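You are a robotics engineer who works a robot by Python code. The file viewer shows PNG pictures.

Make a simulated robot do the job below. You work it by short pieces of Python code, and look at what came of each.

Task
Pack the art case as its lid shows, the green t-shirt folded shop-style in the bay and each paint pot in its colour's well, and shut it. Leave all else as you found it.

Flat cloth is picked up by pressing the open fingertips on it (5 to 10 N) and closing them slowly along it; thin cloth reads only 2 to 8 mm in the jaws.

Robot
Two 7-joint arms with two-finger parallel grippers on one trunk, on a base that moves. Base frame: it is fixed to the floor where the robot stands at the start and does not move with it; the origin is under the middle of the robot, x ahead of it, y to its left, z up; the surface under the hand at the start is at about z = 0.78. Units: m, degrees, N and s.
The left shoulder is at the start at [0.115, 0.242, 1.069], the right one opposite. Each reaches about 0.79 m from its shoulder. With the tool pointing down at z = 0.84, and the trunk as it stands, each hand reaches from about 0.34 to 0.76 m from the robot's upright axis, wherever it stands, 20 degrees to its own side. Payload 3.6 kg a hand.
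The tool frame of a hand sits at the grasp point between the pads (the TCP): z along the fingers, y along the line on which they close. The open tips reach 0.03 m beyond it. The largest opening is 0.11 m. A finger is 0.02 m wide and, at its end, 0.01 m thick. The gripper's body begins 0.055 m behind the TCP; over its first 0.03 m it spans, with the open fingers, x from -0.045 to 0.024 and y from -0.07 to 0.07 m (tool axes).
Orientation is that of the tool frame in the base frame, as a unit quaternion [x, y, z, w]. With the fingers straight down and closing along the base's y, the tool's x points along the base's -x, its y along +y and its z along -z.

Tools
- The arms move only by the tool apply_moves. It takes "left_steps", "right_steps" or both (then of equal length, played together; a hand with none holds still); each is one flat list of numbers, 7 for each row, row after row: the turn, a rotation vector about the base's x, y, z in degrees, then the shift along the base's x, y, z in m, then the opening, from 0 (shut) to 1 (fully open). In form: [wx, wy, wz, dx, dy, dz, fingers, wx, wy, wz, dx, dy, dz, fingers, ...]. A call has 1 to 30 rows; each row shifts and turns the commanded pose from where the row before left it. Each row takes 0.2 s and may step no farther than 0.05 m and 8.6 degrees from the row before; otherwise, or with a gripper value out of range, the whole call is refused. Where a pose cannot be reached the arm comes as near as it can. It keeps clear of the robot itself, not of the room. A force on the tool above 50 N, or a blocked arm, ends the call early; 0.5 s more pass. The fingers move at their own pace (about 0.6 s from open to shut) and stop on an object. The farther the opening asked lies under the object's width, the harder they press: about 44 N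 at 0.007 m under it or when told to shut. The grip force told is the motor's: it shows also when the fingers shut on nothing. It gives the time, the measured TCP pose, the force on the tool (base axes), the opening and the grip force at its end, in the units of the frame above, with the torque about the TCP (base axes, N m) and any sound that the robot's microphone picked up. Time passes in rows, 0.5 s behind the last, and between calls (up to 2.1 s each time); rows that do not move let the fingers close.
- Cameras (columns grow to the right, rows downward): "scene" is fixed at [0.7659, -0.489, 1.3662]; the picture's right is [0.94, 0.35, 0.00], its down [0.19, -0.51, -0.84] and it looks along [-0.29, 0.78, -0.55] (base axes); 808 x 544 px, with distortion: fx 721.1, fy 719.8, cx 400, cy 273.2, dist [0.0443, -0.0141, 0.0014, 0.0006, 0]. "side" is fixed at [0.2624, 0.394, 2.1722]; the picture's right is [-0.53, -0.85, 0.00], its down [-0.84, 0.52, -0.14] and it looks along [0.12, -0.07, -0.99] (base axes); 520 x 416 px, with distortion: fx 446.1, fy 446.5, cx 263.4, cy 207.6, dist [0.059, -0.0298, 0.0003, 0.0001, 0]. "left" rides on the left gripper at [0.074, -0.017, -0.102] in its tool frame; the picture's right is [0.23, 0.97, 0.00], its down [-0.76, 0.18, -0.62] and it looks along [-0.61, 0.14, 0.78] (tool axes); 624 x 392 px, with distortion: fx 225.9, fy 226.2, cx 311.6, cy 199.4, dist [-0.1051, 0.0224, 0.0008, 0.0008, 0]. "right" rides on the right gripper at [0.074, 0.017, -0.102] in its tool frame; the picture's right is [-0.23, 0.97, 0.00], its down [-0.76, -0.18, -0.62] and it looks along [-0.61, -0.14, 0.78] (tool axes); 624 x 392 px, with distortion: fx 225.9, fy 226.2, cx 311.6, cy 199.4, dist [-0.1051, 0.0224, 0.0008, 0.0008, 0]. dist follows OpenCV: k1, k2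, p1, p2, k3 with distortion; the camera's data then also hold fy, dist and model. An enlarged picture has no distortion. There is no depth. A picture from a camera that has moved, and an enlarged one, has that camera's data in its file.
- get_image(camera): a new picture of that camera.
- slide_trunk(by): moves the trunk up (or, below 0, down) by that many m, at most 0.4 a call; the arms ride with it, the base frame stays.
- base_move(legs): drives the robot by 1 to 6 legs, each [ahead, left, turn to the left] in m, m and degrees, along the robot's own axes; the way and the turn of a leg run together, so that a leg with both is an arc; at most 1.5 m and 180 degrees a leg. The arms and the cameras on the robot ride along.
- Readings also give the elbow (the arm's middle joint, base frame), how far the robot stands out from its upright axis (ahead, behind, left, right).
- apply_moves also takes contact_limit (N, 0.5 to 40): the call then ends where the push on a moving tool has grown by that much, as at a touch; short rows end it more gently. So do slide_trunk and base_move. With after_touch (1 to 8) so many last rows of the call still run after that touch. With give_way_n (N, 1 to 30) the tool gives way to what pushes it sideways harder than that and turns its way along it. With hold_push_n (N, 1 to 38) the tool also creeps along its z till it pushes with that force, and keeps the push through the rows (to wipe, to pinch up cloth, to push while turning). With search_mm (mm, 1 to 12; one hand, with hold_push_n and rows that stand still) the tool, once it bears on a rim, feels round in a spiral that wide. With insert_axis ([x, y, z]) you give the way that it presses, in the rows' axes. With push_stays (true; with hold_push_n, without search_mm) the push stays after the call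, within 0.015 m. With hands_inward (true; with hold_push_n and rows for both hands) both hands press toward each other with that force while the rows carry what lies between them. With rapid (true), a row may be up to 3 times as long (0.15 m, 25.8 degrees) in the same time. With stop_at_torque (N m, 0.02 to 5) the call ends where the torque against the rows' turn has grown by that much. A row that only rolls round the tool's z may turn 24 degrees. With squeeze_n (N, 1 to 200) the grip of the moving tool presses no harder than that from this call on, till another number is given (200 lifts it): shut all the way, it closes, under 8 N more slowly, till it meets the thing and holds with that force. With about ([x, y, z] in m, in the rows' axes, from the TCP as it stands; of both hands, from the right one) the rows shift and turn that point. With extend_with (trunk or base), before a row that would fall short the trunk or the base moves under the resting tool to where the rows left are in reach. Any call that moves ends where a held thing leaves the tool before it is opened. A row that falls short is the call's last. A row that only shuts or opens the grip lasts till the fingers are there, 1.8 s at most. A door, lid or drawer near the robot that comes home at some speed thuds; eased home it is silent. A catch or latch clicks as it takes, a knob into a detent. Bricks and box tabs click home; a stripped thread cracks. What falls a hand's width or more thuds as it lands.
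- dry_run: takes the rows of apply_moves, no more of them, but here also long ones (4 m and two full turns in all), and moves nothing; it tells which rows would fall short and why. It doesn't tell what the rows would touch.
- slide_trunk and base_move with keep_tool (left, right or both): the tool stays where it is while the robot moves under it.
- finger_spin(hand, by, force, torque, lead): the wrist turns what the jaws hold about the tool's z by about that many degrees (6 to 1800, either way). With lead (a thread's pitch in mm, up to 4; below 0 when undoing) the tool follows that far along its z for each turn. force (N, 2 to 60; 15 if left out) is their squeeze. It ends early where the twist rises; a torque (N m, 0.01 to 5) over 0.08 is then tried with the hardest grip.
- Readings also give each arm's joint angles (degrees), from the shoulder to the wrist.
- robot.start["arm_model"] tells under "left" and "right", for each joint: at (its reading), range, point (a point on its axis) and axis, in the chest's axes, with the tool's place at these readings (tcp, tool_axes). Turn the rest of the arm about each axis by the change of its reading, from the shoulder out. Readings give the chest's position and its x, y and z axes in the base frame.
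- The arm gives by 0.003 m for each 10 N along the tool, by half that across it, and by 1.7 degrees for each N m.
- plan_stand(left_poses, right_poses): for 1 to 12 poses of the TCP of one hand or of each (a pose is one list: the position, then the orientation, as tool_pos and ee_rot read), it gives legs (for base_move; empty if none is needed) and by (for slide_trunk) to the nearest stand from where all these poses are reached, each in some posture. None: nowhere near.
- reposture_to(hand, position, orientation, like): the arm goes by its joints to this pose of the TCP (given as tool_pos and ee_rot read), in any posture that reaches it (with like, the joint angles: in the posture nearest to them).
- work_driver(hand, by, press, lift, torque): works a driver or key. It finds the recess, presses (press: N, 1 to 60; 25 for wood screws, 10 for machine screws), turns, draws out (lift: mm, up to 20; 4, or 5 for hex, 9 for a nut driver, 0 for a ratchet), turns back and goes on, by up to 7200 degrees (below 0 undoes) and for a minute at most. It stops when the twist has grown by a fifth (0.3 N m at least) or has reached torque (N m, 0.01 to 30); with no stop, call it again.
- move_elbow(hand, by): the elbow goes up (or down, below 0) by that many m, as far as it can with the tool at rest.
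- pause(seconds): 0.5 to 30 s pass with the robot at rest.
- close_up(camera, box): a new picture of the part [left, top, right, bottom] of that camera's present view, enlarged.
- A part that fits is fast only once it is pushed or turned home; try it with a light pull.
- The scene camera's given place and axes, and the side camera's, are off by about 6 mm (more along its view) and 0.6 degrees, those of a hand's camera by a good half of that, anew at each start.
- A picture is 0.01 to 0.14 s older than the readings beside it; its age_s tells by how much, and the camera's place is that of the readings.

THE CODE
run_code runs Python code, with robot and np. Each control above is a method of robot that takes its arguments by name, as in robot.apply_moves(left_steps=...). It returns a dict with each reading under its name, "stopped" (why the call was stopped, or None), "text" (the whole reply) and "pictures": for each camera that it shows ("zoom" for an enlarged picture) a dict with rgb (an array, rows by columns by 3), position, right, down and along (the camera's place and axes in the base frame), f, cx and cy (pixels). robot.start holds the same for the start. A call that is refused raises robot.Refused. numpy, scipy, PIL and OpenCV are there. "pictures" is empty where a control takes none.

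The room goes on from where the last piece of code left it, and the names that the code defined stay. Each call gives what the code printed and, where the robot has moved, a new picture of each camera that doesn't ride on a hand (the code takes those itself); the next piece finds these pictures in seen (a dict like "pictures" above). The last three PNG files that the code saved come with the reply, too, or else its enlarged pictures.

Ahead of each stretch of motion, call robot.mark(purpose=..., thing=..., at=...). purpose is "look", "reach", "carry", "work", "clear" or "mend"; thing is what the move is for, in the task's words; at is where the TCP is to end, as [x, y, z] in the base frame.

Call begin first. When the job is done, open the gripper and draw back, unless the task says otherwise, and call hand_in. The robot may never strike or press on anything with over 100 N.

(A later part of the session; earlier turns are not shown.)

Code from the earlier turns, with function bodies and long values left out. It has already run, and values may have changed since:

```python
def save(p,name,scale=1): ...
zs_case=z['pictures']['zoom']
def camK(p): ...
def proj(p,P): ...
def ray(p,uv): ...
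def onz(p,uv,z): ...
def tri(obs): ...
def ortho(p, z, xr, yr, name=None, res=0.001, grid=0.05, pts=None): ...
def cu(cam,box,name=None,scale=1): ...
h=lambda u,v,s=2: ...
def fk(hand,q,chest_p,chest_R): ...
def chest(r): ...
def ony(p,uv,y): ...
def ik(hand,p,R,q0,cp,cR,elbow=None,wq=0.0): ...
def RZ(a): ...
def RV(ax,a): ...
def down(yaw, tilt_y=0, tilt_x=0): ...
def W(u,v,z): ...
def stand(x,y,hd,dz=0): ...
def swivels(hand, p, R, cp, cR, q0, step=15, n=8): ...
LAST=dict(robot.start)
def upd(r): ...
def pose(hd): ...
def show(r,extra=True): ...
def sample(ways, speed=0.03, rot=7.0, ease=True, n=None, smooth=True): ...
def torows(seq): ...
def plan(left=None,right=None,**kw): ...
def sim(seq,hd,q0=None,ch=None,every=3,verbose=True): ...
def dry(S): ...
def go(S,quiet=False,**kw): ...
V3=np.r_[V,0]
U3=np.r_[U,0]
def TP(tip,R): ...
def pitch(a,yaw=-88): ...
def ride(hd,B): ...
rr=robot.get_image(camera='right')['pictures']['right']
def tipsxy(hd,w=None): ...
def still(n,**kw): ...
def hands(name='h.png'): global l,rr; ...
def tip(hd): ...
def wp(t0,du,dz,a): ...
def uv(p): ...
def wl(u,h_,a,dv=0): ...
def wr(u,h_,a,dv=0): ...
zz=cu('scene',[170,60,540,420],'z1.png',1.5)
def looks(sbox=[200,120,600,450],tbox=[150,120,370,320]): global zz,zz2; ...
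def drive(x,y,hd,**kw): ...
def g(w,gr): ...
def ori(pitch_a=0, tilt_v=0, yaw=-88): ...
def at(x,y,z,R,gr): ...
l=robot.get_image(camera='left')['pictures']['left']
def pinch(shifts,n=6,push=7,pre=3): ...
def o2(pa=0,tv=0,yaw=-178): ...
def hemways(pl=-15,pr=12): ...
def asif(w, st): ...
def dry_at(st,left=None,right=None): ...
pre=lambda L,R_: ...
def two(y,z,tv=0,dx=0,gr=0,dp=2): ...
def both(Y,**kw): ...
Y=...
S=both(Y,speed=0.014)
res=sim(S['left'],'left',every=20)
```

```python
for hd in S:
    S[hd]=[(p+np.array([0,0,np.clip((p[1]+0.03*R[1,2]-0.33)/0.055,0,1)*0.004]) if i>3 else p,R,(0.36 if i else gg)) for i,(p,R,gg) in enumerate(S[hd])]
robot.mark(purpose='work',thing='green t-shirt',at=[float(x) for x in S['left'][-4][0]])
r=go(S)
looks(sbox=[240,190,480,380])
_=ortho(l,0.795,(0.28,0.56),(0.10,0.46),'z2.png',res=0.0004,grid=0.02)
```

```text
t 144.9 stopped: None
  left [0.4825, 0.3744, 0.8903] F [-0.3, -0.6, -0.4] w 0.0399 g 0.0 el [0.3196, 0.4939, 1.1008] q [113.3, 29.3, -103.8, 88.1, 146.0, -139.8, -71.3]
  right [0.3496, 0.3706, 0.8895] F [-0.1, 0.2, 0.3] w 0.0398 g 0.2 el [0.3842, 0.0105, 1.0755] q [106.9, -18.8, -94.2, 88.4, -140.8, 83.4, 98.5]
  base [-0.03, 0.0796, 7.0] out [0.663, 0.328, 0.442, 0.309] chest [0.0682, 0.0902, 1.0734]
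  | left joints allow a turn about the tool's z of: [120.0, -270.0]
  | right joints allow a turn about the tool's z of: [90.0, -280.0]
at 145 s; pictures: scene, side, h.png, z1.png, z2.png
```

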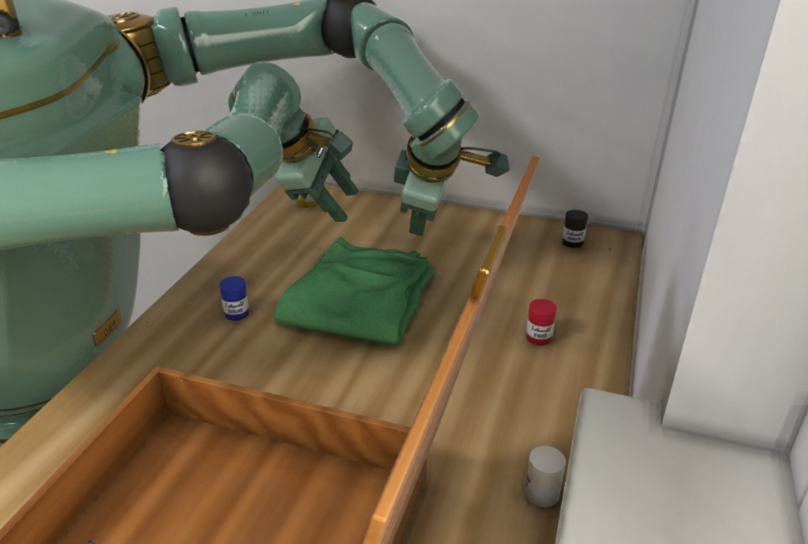

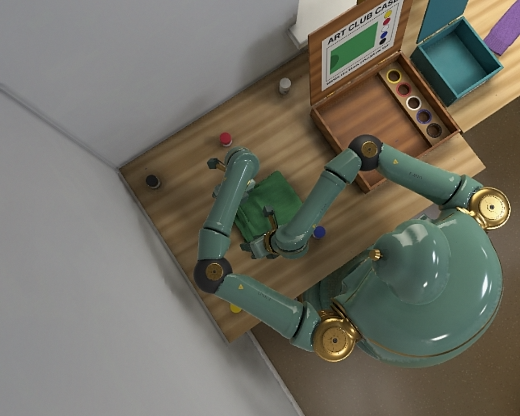

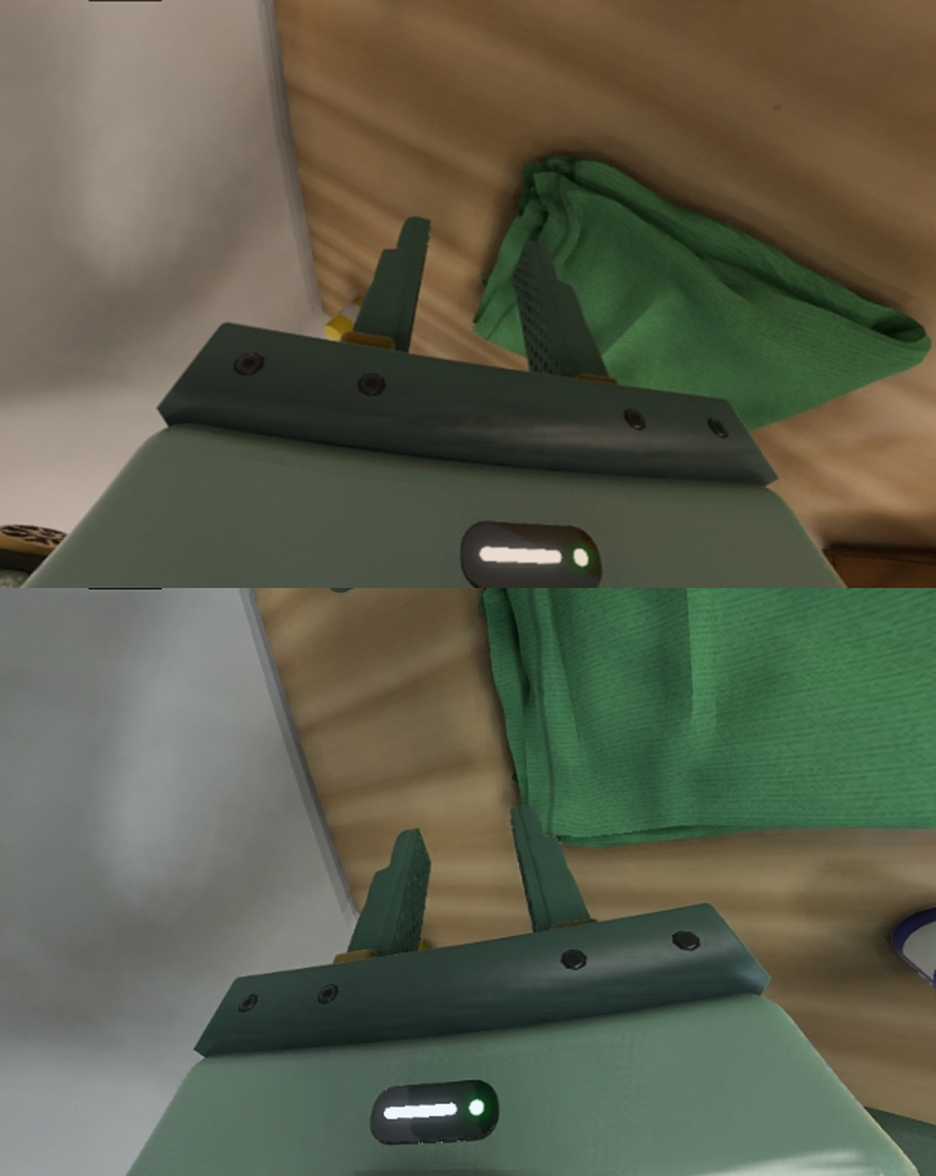

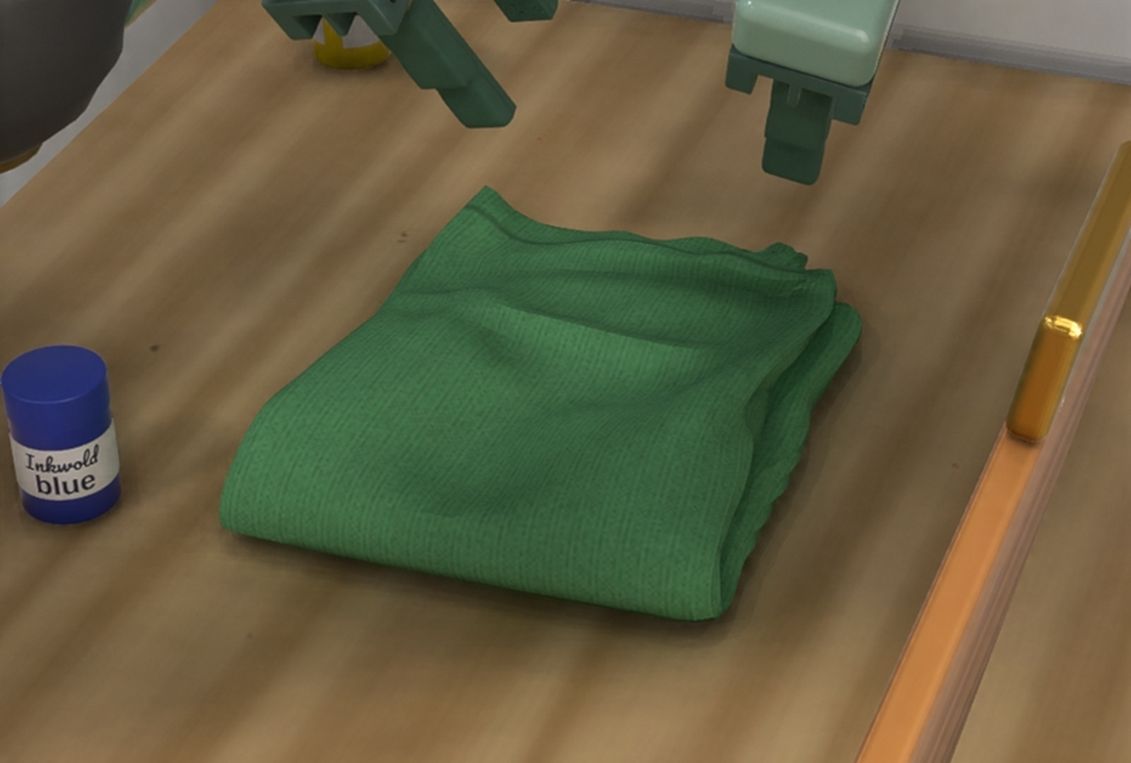

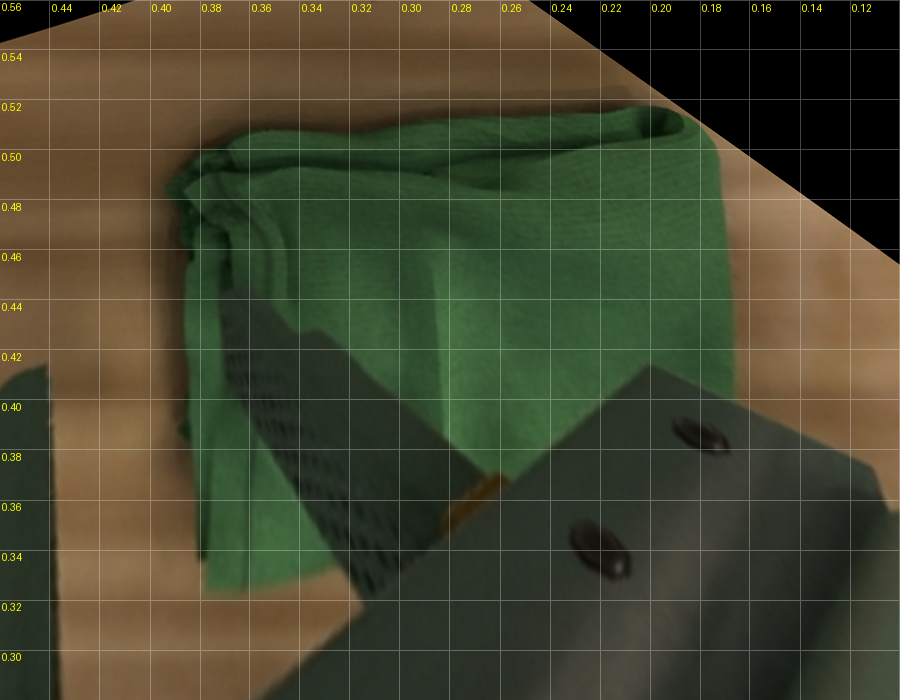

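```python
def pair(cx,cy,z,phi=0,tv=0,aL=13,aR=16,gr=0,hs=0.065,T=None):
    d=RZ(phi)@U3*hs; c=np.array([cx,cy,z]); M=RV(U3,tv)@RZ(phi)
    RL=M@ori(-aL,0,-178); RR=M@ori(aR,0,-178)
    return (TP(c+d,RL),RL,gr),(TP(c-d,RR),RR,gr)
def pplan(ws,**kw): return plan(left=[w[0] for w in ws],right=[w[1] for w in ws],**kw)
WG=[pair(0.425,0.26,0.87,0,15,gr=0.36),pair(0.427,0.185,0.84,1,10,gr=0.36),pair(0.427,0.185,0.795,1,10,gr=0.36)]
WLift=[pair(0.427,0.195,0.85,1,8),pair(0.43,0.19,0.95,1,5,10,18),pair(0.435,0.175,1.01,15,0,9,19)]
WTurn=[pair(0.44,0.165,1.015,a,tv,aL,aR) for a,tv,aL,aR in[(45,0,10,17),(75,0,12,15),(105,3,14,13),(135,10,16,11),(160,18,18,9),(185,24,19,8)]]
st0=tuple(LAST['robot x, y, heading']); ch=chest(LAST)
S=pplan(WG+WLift+WTurn,speed=0.05,rot=15,ease=False)
rL=sim(S['left'],'left',every=2); rR=sim(S['right'],'right',every=2)
S2={'left':[pose('left')+(0,)]+[w[0] for w in WG+WLift+WTurn],'right':[pose('right')+(0,)]+[w[1] for w in WG+WLift+WTurn]}
print(dry(S2))
```

```text
l 0 [0.49  0.325 0.897] [ 113.   24. -101.   84.  148. -138.  -71.] err 0.000 el [0.338 0.467 1.102] wr [0.535 0.258 1.069]
   l 2 [0.498 0.229 0.895] [ 110.   13.  -96.   77.  148. -132.  -71.] err 0.000 el [0.359 0.411 1.09 ] wr [0.542 0.187 1.075]
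   l 4 [0.499 0.184 0.825] [ 100.    7.  -93.   72.  135. -124.  -75.] err 0.000 el [0.365 0.38  1.036] wr [0.543 0.154 1.007]
   l 6 [0.499 0.194 0.897] [ 108.   11.  -92.   76.  146. -127.  -73.] err 0.000 el [0.362 0.401 1.083] wr [0.54  0.173 1.081]
   l 8 [0.501 0.191 0.996] [ 120.   12.  -91.   75.  157. -130.  -69.] err 0.000 el [0.352 0.405 1.147] wr [0.533 0.182 1.183]
   l 10 [0.498 0.203 1.043] [ 127.   17.  -93.   76.  161. -123.  -53.] err 0.000 el [0.333 0.43  1.18 ] wr [0.525 0.219 1.23 ]
   l 12 [0.477 0.226 1.044] [ 132.   26.  -98.   88.  159. -110.  -31.] err 0.000 el [0.306 0.473 1.195] wr [0.495 0.256 1.231]
   l 14 [0.443 0.234 1.044] [ 139.   33. -103.  102.  154.  -96.   -5.] err 0.000 el [0.272 0.505 1.216] wr [0.443 0.272 1.23 ]
   l 16 [0.408 0.228 1.044] [ 150.   33. -111.  114.  148.  -85.   26.] err 0.000 el [0.24  0.504 1.256] wr [0.385 0.254 1.231]
   l 18 [0.38  0.201 1.044] [ 164.   21. -118.  120.  146.  -78.   59.] err 0.000 el [0.214 0.439 1.317] wr [0.335 0.192 1.229]
   l 20 [0.367 0.164 1.042] [ 169.    4. -117.  116.  150.  -84.   95.] err 0.000 el [0.207 0.346 1.343] wr [0.309 0.108 1.214]
   l 21 [0.366 0.144 1.041] [ 169.   -4. -116.  110.  155.  -92.  112.] err 0.000 el [0.211 0.3   1.339] wr [0.307 0.064 1.202]
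   r 0 [0.35  0.321 0.896] [ 110.  -12.  -94.   98. -138.   88.   98.] err 0.000 el [ 0.4   -0.016  1.091] wr [0.296 0.253 1.065]
   r 2 [0.353 0.223 0.894] [ 114.    0.  -96.  114. -133.   93.   96.] err 0.000 el [ 0.42  -0.083  1.112] wr [0.302 0.178 1.072]
   r 4 [0.354 0.176 0.824] [ 109.    5. -105.  120. -141.   91.   99.] err 0.000 el [ 0.427 -0.109  1.078] wr [0.303 0.142 1.004]
   r 6 [0.354 0.187 0.897] [ 117.    3.  -97.  118. -130.   97.   92.] err 0.000 el [ 0.42  -0.098  1.128] wr [0.301 0.161 1.077]
   r 8 [0.357 0.18  0.995] [ 129.    5.  -88.  115. -119.  105.   79.] err 0.000 el [ 0.401 -0.109  1.195] wr [0.298 0.161 1.175]
   r 10 [0.373 0.132 1.042] [ 133.   17.  -85.  118. -111.  103.   47.] err 0.000 el [ 0.393 -0.178  1.214] wr [0.322 0.103 1.223]
   r 12 [0.403 0.102 1.044] [ 130.   27.  -85.  117. -104.   98.   10.] err 0.000 el [ 0.393 -0.231  1.191] wr [0.375 0.056 1.226]
   r 14 [0.437 0.094 1.044] [128.  29. -86. 107. -97.  99. -31.] err 0.000 el [ 0.395 -0.239  1.178] wr [0.435 0.044 1.227]
   r 16 [0.472 0.098 1.044] [126.  27. -88.  95. -93. 101. -70.] err 0.000 el [ 0.402 -0.226  1.171] wr [0.489 0.044 1.225]
   r 18 [0.498 0.118 1.043] [ 124.   22.  -89.   85.  -91.  102. -106.] err 0.000 el [ 0.41  -0.201  1.165] wr [0.526 0.058 1.221]
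   r 20 [0.508 0.146 1.042] [ 122.   18.  -88.   79.  -90.  100. -135.] err 0.000 el [ 0.415 -0.18   1.158] wr [0.538 0.076 1.217]
   r 21 [0.509 0.161 1.042] [ 122.   16.  -87.   78.  -90.   98. -148.] err 0.000 el [ 0.417 -0.168  1.156] wr [0.538 0.088 1.215]
every row is in reach
at 145 s; pictures: scene, side
```

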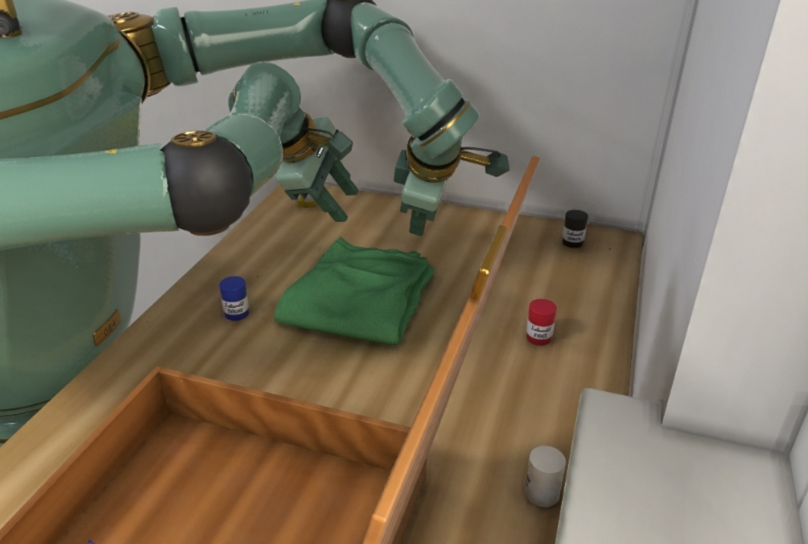

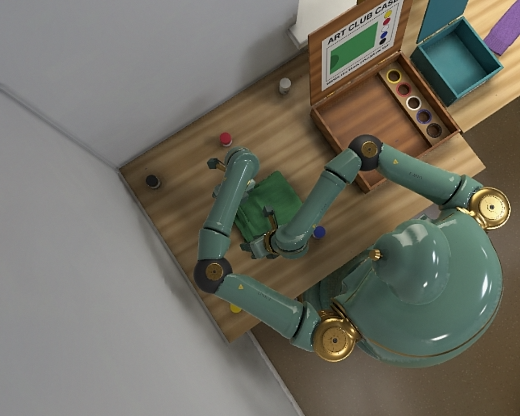

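```python
import inspect
print(LAST.keys())
print(LAST['text'])
sc=robot.get_image(camera='scene')['pictures']['scene']
sd=robot.get_image(camera='side')['pictures']['side']
from PIL import Image
Image.fromarray(sc['rgb']).resize((1212,816)).save('a.png')
Image.fromarray(sd['rgb']).resize((1040,832)).save('b.png')
```

```text
dict_keys(['stopped', 'text', 't', 'left_tool_pos', 'left_ee_rot', 'left_contact_force', 'left_moment', 'left_gripper_width', 'left_grasp_force', 'left_joint angles', 'left_elbow', 'right_tool_pos', 'right_ee_rot', 'right_contact_force', 'right_moment', 'right_gripper_width', 'right_grasp_force', 'right_joint angles', 'right_elbow', 'trunk travel left (down, up)', 'robot x, y, heading', 'stands out', 'chest position', 'chest axes', 'pictures', 'arm_model', "left joints allow a turn about the tool's z of", "right joints allow a turn about the tool's z of", 'left_mean force', 'right_mean force'])
t: 144.9
left_tool_pos: [0.4825, 0.3744, 0.8903]
left_ee_rot: [0.967, 0.042, -0.115, -0.222]
left_contact_force: [-0.3, -0.6, -0.4]
left_moment: [0.05, -0.03, -0.05]
left_gripper_width: 0.0399
left_grasp_force: 0.0
left_joint angles: [113.3, 29.3, -103.8, 88.1, 146.0, -139.8, -71.3]
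left_elbow: [0.3196, 0.4939, 1.1008]
right_tool_pos: [0.3496, 0.3706, 0.8895]
right_ee_rot: [0.963, -0.019, 0.15, -0.225]
right_contact_force: [-0.1, 0.2, 0.3]
right_moment: [0.0, -0.02, -0.02]
right_gripper_width: 0.0398
right_grasp_force: 0.2
right_joint angles: [106.9, -18.8, -94.2, 88.4, -140.8, 83.4, 98.5]
right_elbow: [0.3842, 0.0105, 1.0755]
left joints allow a turn about the tool's z of: [120.0, -270.0]
right joints allow a turn about the tool's z of: [90.0, -280.0]
trunk travel left (down, up): [-0.189, 0.574]
robot x, y, heading: [-0.03, 0.0796, 7.0]
stands out: [0.663, 0.328, 0.442, 0.309]
chest position: [0.0682, 0.0902, 1.0734]
chest axes: [[0.9564, 0.1189, -0.2669], [-0.1234, 0.9924, -0.0002], [0.2649, 0.0331, 0.9637]]
at 145 s; pictures: a.png, b.png
```

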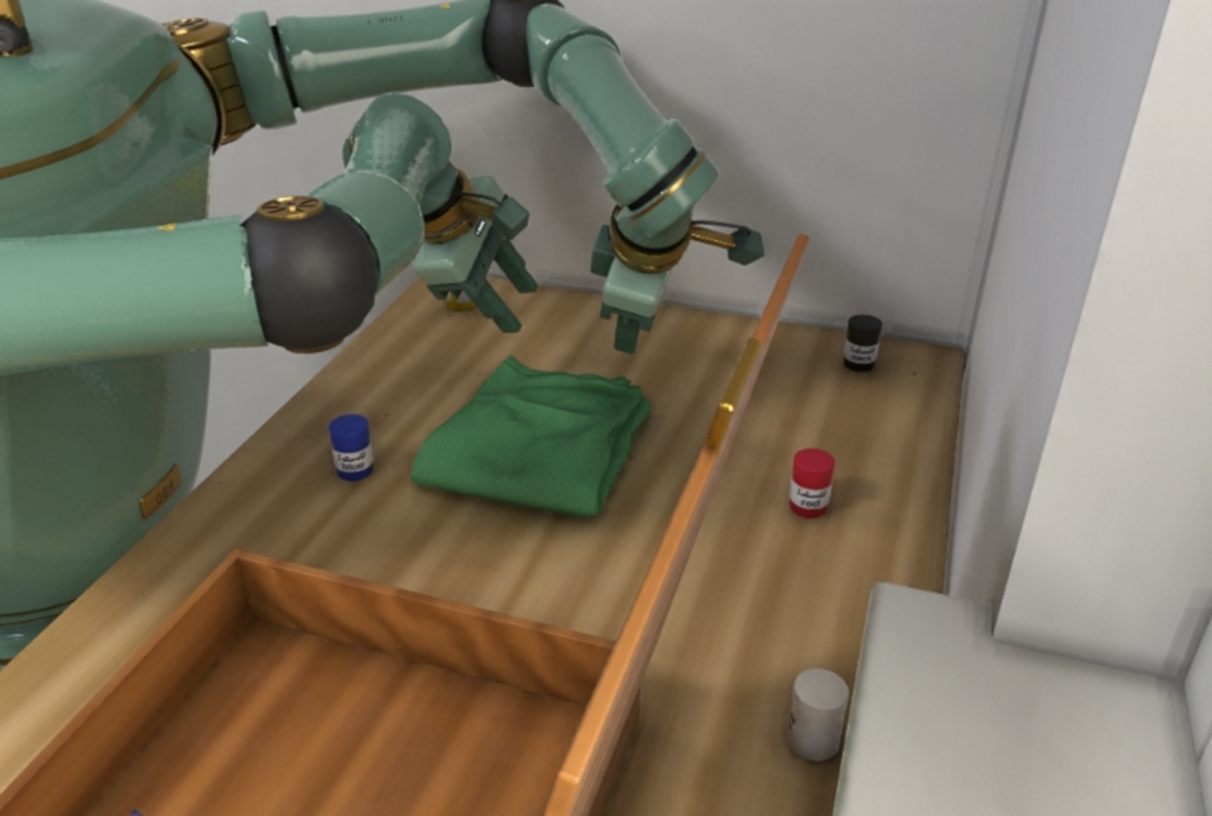

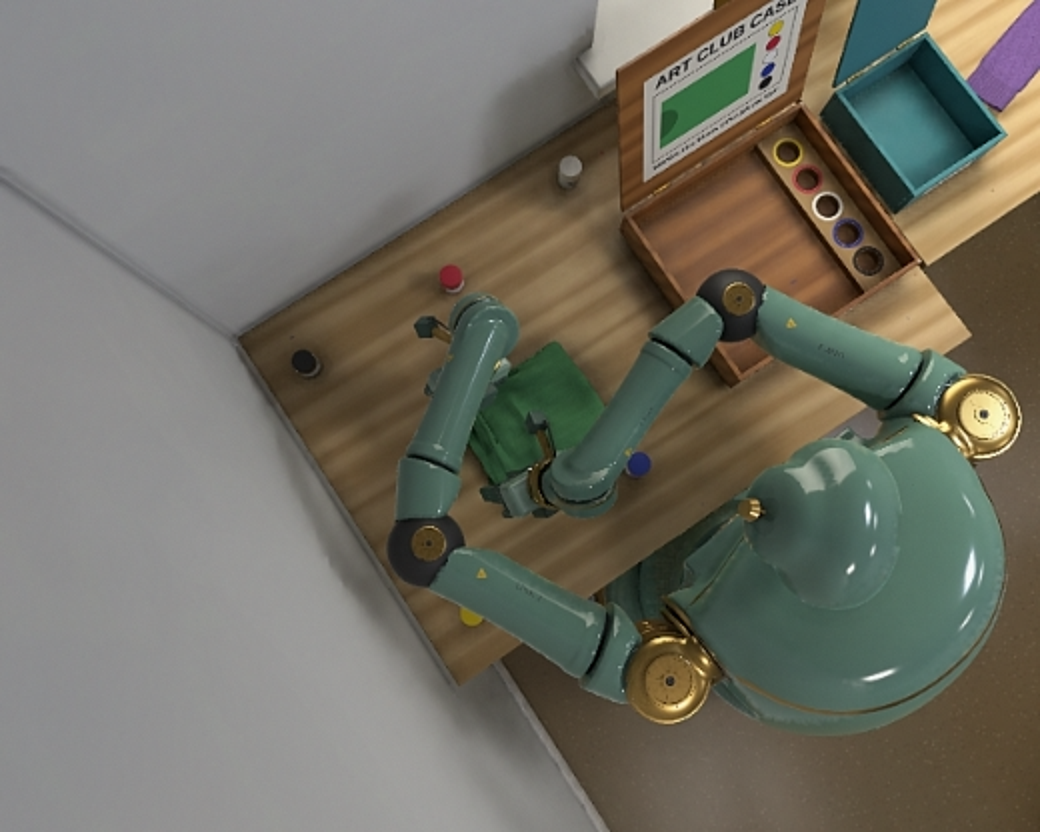

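```python
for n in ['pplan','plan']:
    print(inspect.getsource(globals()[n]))
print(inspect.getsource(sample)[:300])
looks([250,200,480,380],[200,120,340,280])
save(zs_case,'c.png',1)
```

```text
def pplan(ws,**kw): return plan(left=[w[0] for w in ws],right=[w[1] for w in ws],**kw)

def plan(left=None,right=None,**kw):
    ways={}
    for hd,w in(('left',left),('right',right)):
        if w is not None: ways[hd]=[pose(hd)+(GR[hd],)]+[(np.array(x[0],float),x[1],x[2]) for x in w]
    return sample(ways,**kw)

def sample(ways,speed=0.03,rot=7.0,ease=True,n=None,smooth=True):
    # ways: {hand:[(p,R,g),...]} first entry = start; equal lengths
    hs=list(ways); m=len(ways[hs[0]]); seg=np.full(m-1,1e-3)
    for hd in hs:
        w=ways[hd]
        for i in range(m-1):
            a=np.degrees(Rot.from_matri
at 145 s; pictures: z1.png, z2.png, c.png
```

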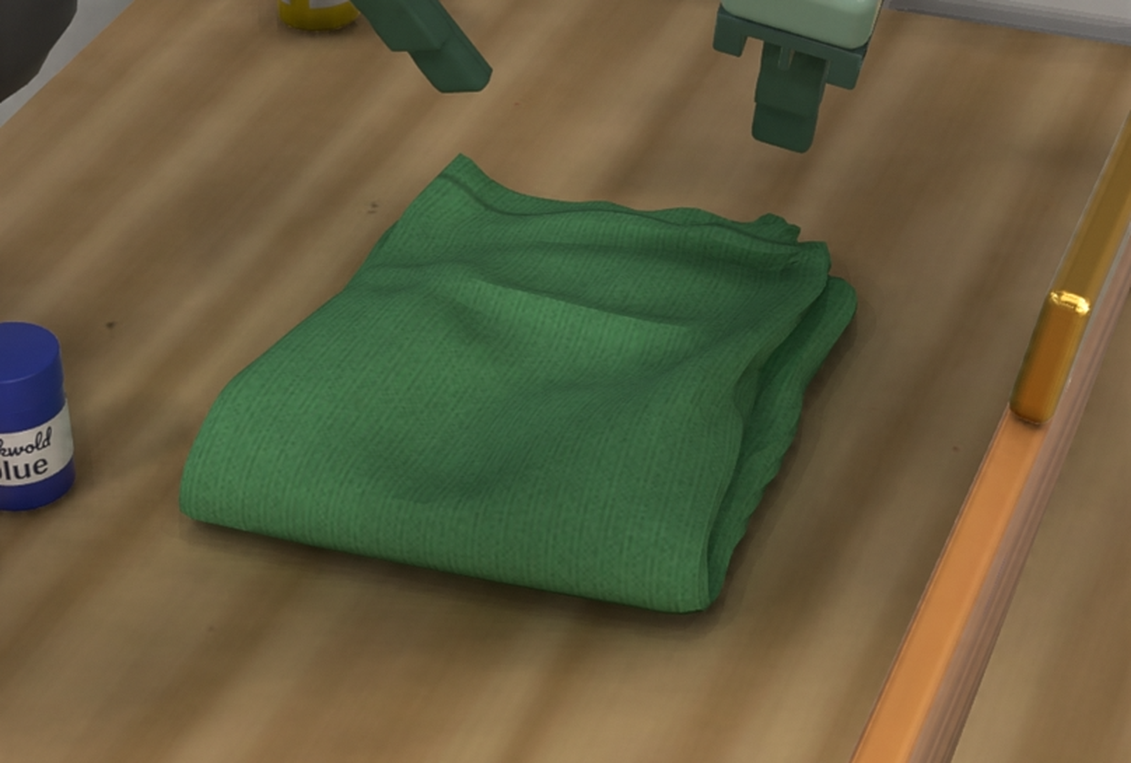

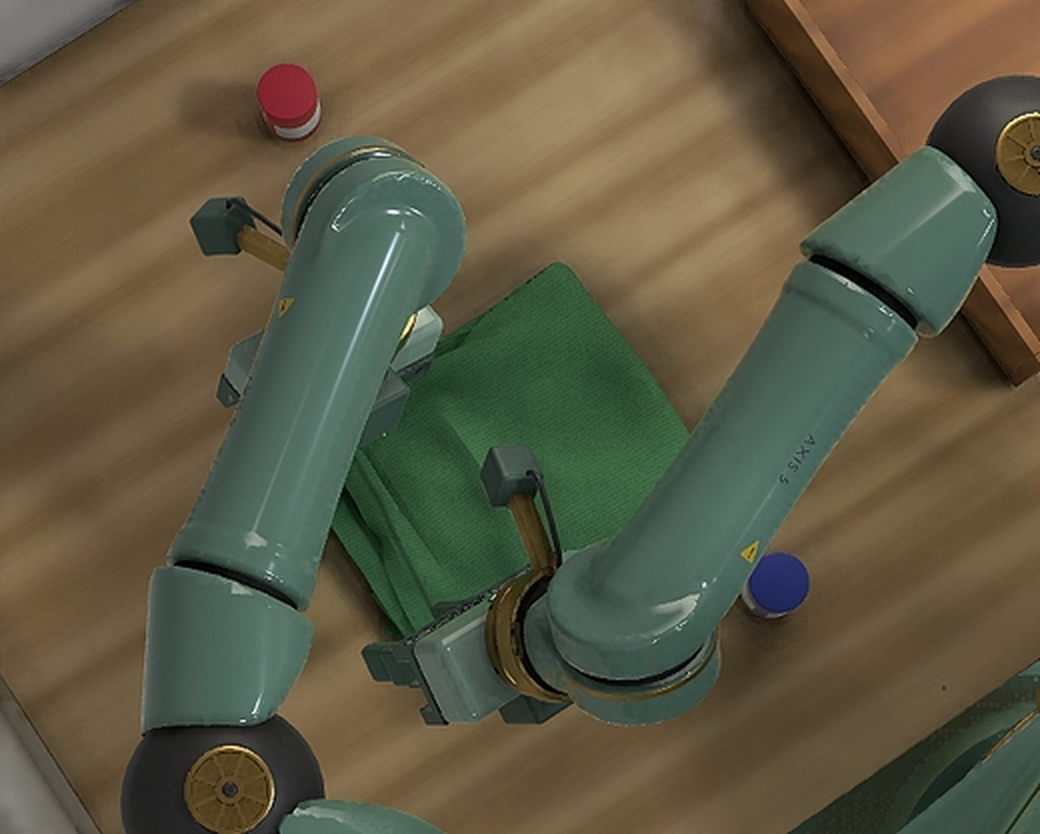

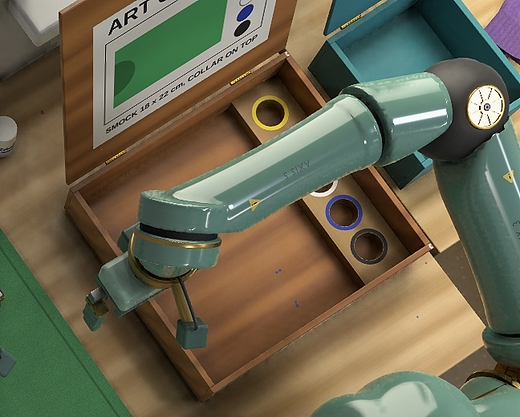

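```python
W1=[WG[0],WG[1],pair(0.427,0.185,0.815,1,10,gr=0.36)]
S=pplan(W1,speed=0.03)
robot.mark(purpose='reach',thing='green t-shirt (fold end)',at=[float(x) for x in W1[-1][0][0]])
r=go(S)
looks([250,200,480,380],[200,120,340,280])
Image.open('h.png').save('h2.png')
```

```text
t 147.4 stopped: None
  left [0.4981, 0.1831, 0.8435] F [0.4, -0.2, 0.7] w 0.0399 g 0.0 el [0.3659, 0.379, 1.0521] q [102.3, 7.2, -93.4, 72.3, 138.6, -125.1, -73.6]
  right [0.3542, 0.1762, 0.8437] F [-0.8, -0.4, -0.2] w 0.0398 g 0.0 el [0.428, -0.1117, 1.0886] q [110.2, 5.7, -102.6, 121.1, -139.3, 92.4, 97.2]
  base [-0.0299, 0.0796, 7.0] out [0.658, 0.328, 0.316, 0.314] chest [0.0682, 0.09, 1.0734]
  | left joints allow a turn about the tool's z of: [120.0, -280.0]
  | right joints allow a turn about the tool's z of: [100.0, -310.0]
at 147 s; pictures: scene, side, z1.png, z2.png, h2.png
```

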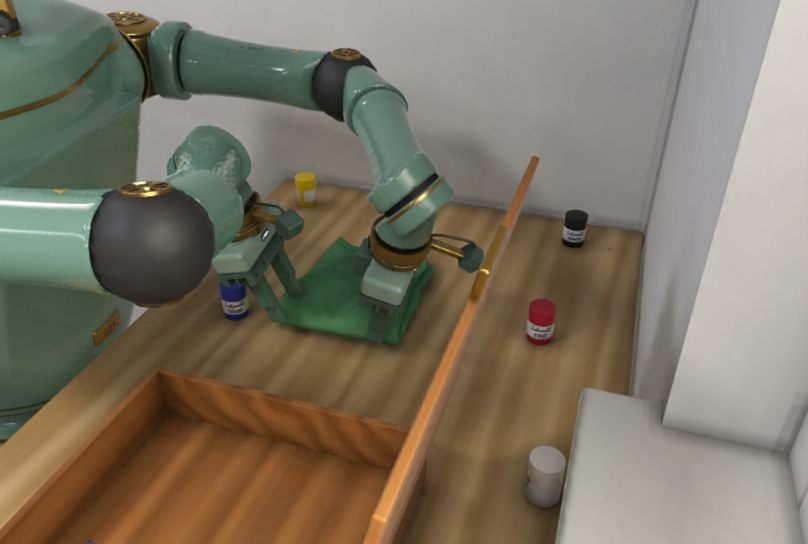

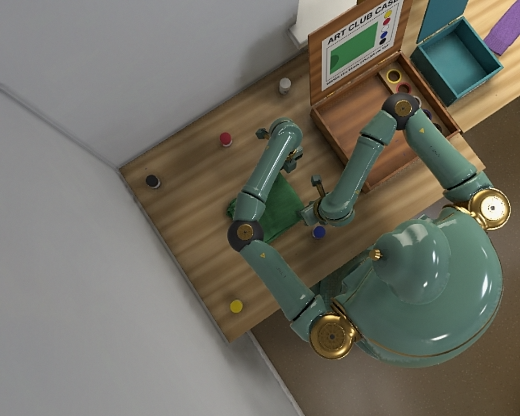

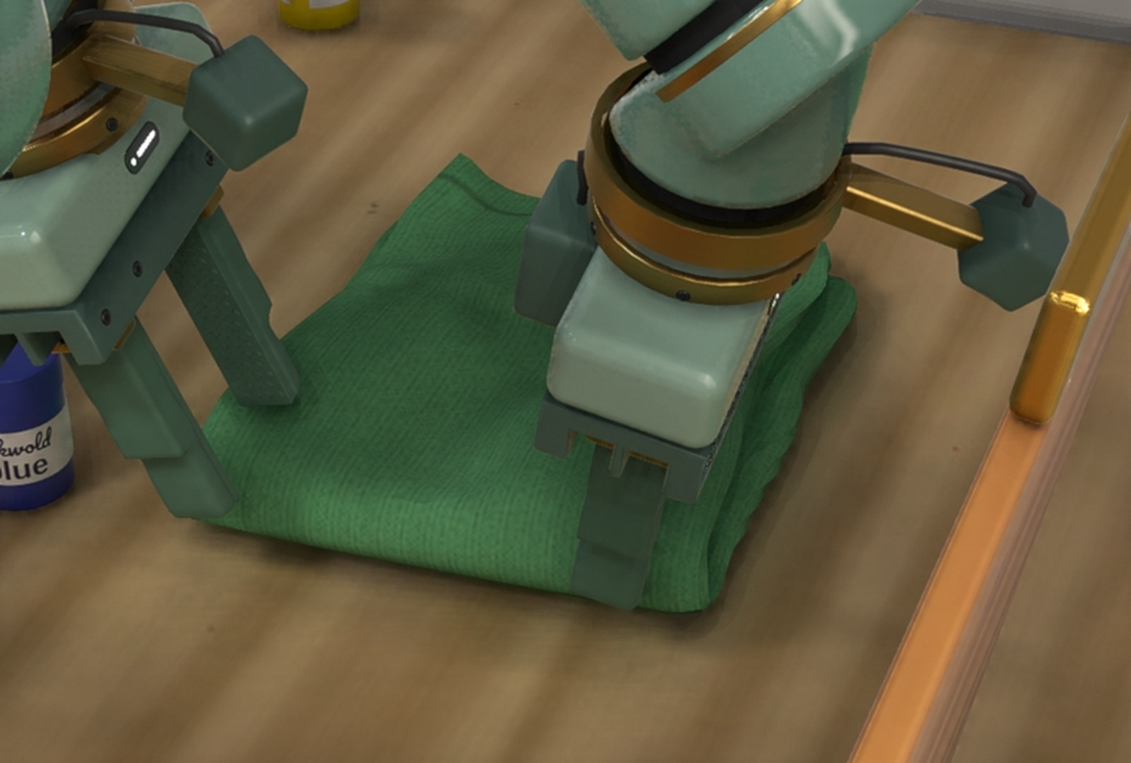

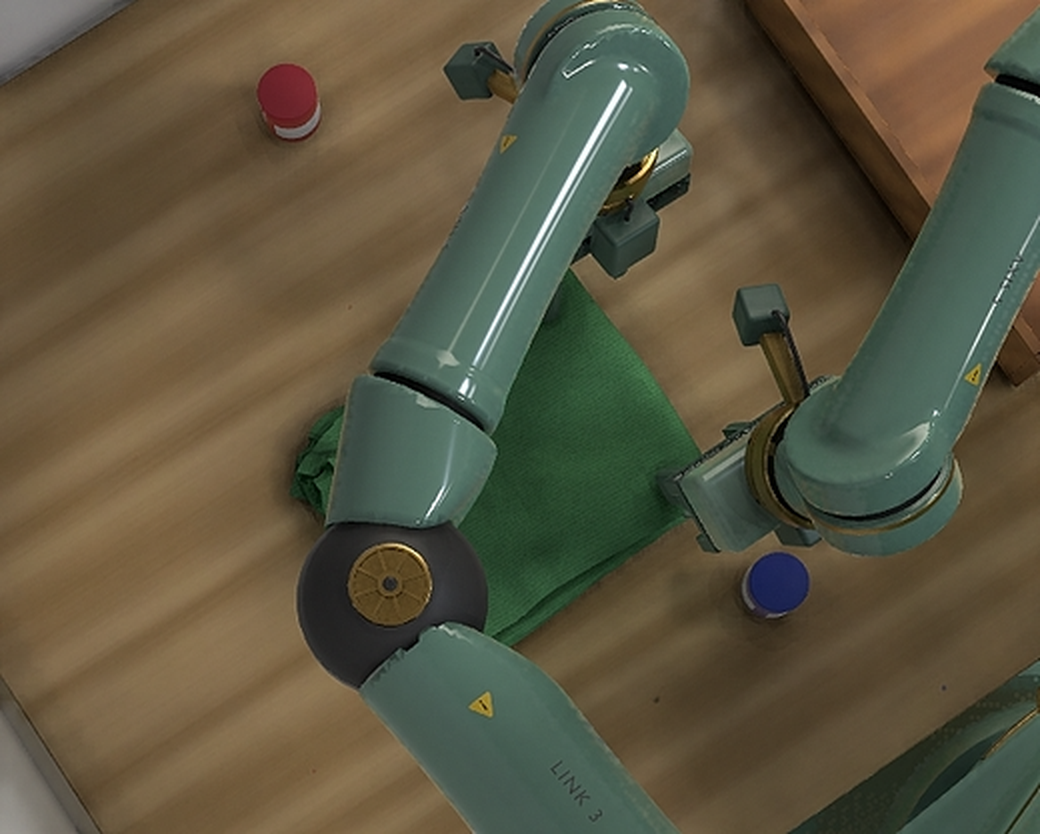

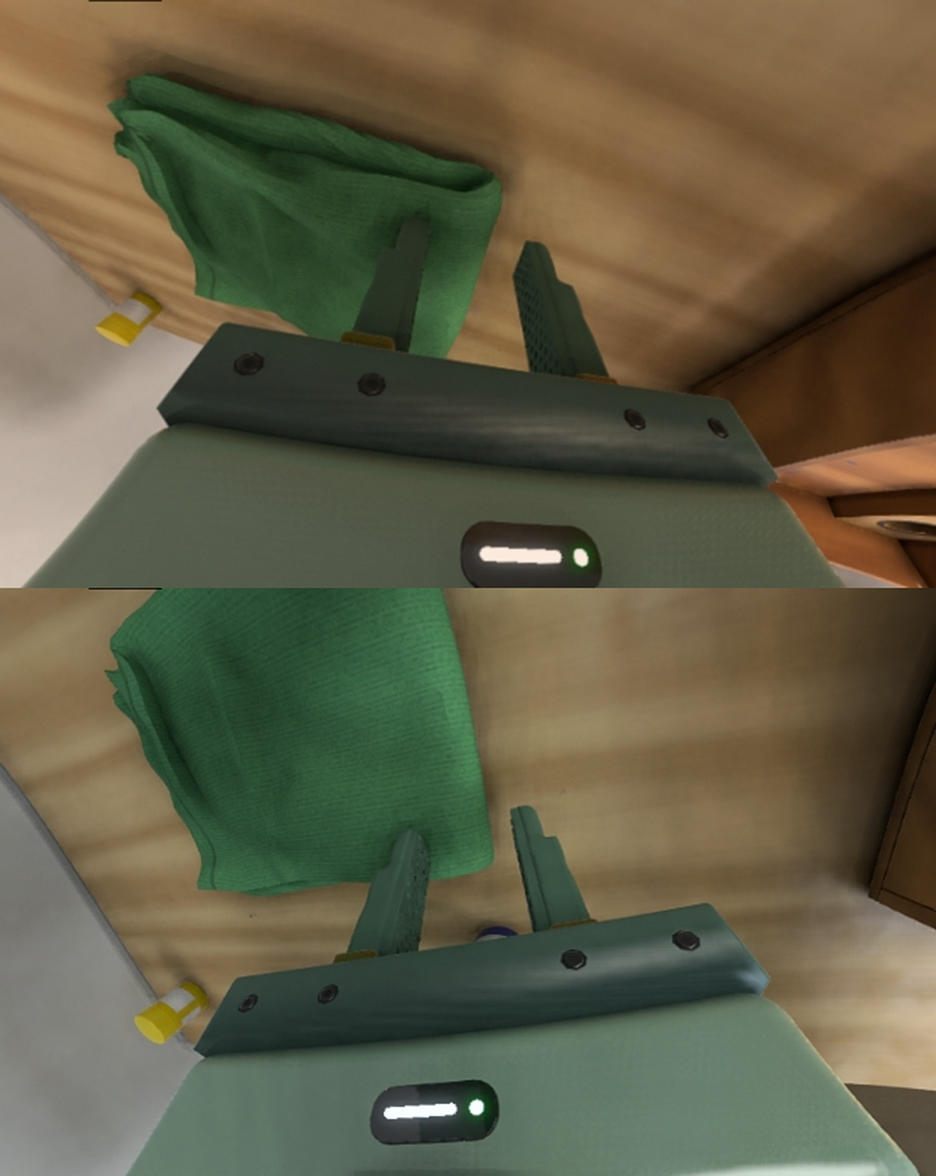

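```python
W2=[pair(0.427,0.186,0.792,1,10,gr=0.36)]
S=pplan(W2,n=3,ease=False)
robot.mark(purpose='reach',thing='green t-shirt (fold end)',at=[float(x) for x in W2[-1][0][0]])
r=go(S,contact_limit=5)
print(tip('left'),tip('right'))
hands(); zz=cu('scene',[250,200,480,380],'z1.png',1.4)
```

```text
t 148.8 stopped: None
  left [0.4985, 0.1834, 0.8213] F [-0.2, -1.4, -0.1] w 0.0399 g 0.1 el [0.3625, 0.3801, 1.0374] q [99.4, 7.2, -93.1, 71.7, 134.5, -123.2, -75.1]
  right [0.353, 0.1779, 0.8201] F [0.6, 0.2, 0.5] w 0.0398 g 0.0 el [0.4279, -0.1054, 1.073] q [107.5, 4.8, -105.2, 119.9, -142.4, 91.1, 98.5]
  base [-0.0299, 0.0796, 7.0] out [0.658, 0.328, 0.316, 0.311] chest [0.0682, 0.0898, 1.0734]
  | left joints allow a turn about the tool's z of: [120.0, -280.0]
  | right joints allow a turn about the tool's z of: [90.0, -310.0]
[0.492 0.188 0.792] [0.361 0.183 0.792]
at 149 s; pictures: scene, side, h.png, z1.png
```

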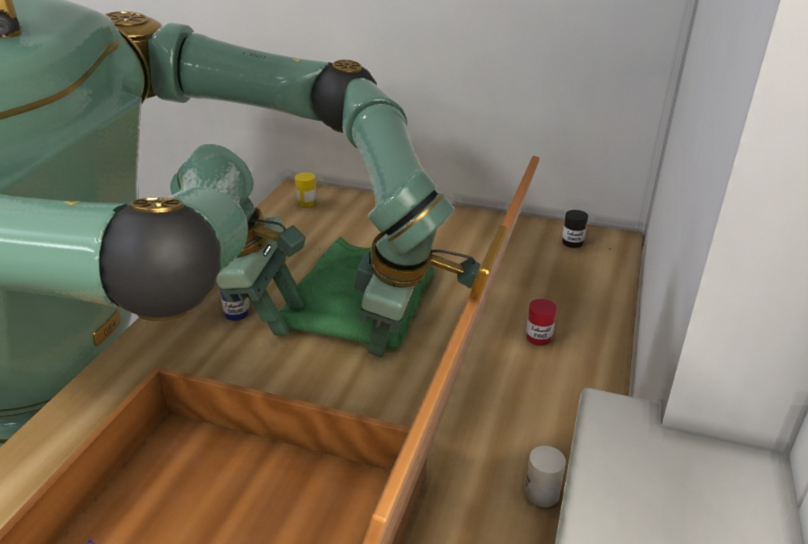

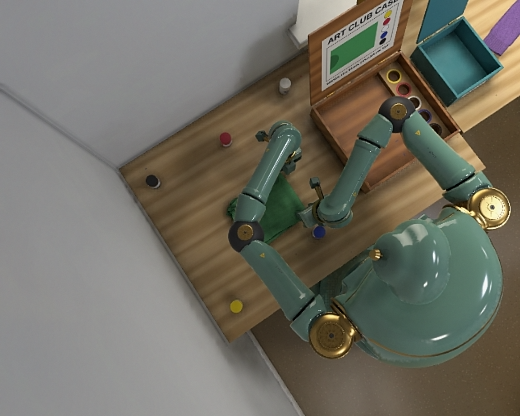

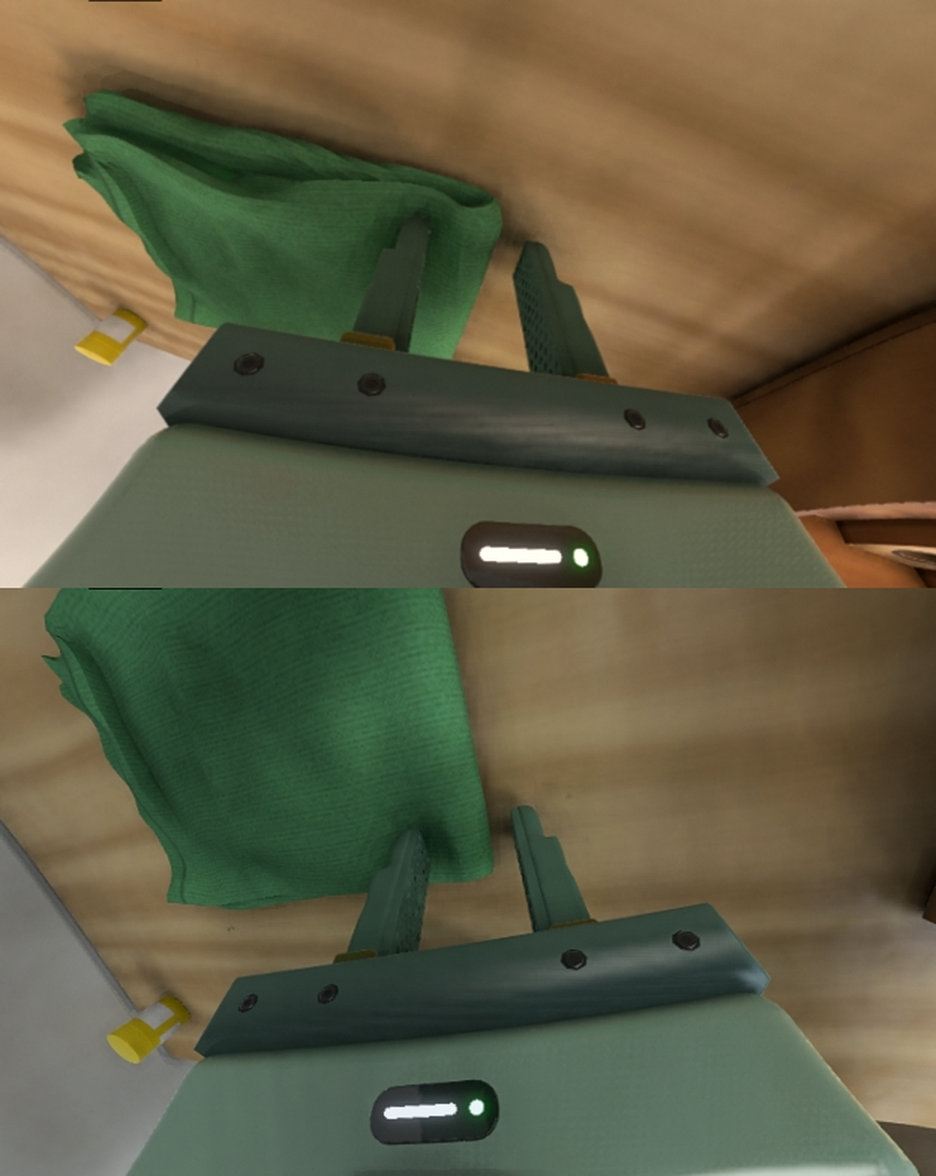

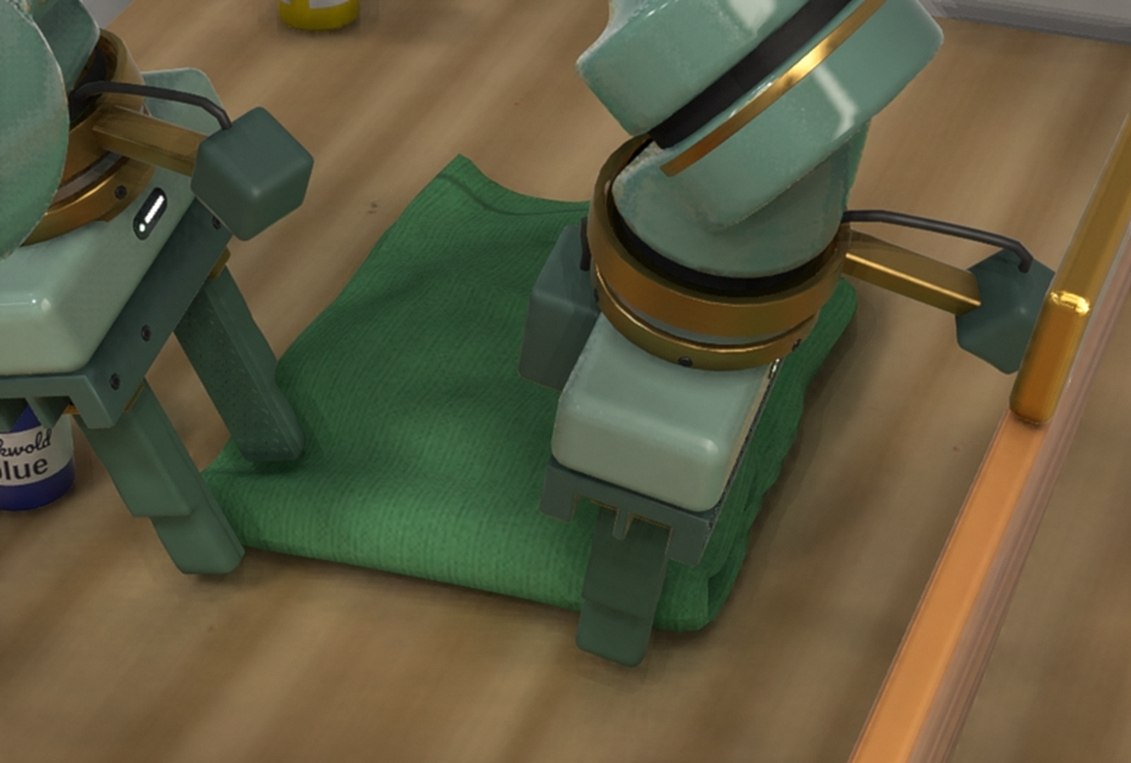

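```python
robot.mark(purpose='reach',thing='green t-shirt (pinch the fold)',at=[0.499,0.196,0.815])
r=pinch({'left':V3*0.012,'right':V3*0.012},n=5,push=4,pre=2)
print(tip('left'),tip('right'))
hands(); zz=cu('scene',[250,200,480,380],'z1.png',1.4)
```

```text
t 155.8 stopped: None
  left [0.4983, 0.1966, 0.8208] F [0.3, -0.7, 3.8] w 0.007 g 7.9 el [0.3627, 0.3906, 1.0332] q [99.3, 9.2, -93.0, 73.4, 134.4, -123.3, -75.4]
  right [0.3532, 0.1908, 0.8184] F [0.4, 0.3, 3.5] w 0.0074 g 8.1 el [0.4235, -0.0975, 1.0666] q [107.0, 3.0, -104.9, 117.5, -142.2, 91.0, 98.1]
  base [-0.03, 0.0796, 7.0] out [0.659, 0.328, 0.327, 0.303] chest [0.0677, 0.0897, 1.0735]
  | left joints allow a turn about the tool's z of: [120.0, -280.0]
  | right joints allow a turn about the tool's z of: [90.0, -310.0]
[0.491 0.201 0.792] [0.361 0.196 0.79 ]
at 156 s; pictures: scene, side, h.png, z1.png
```

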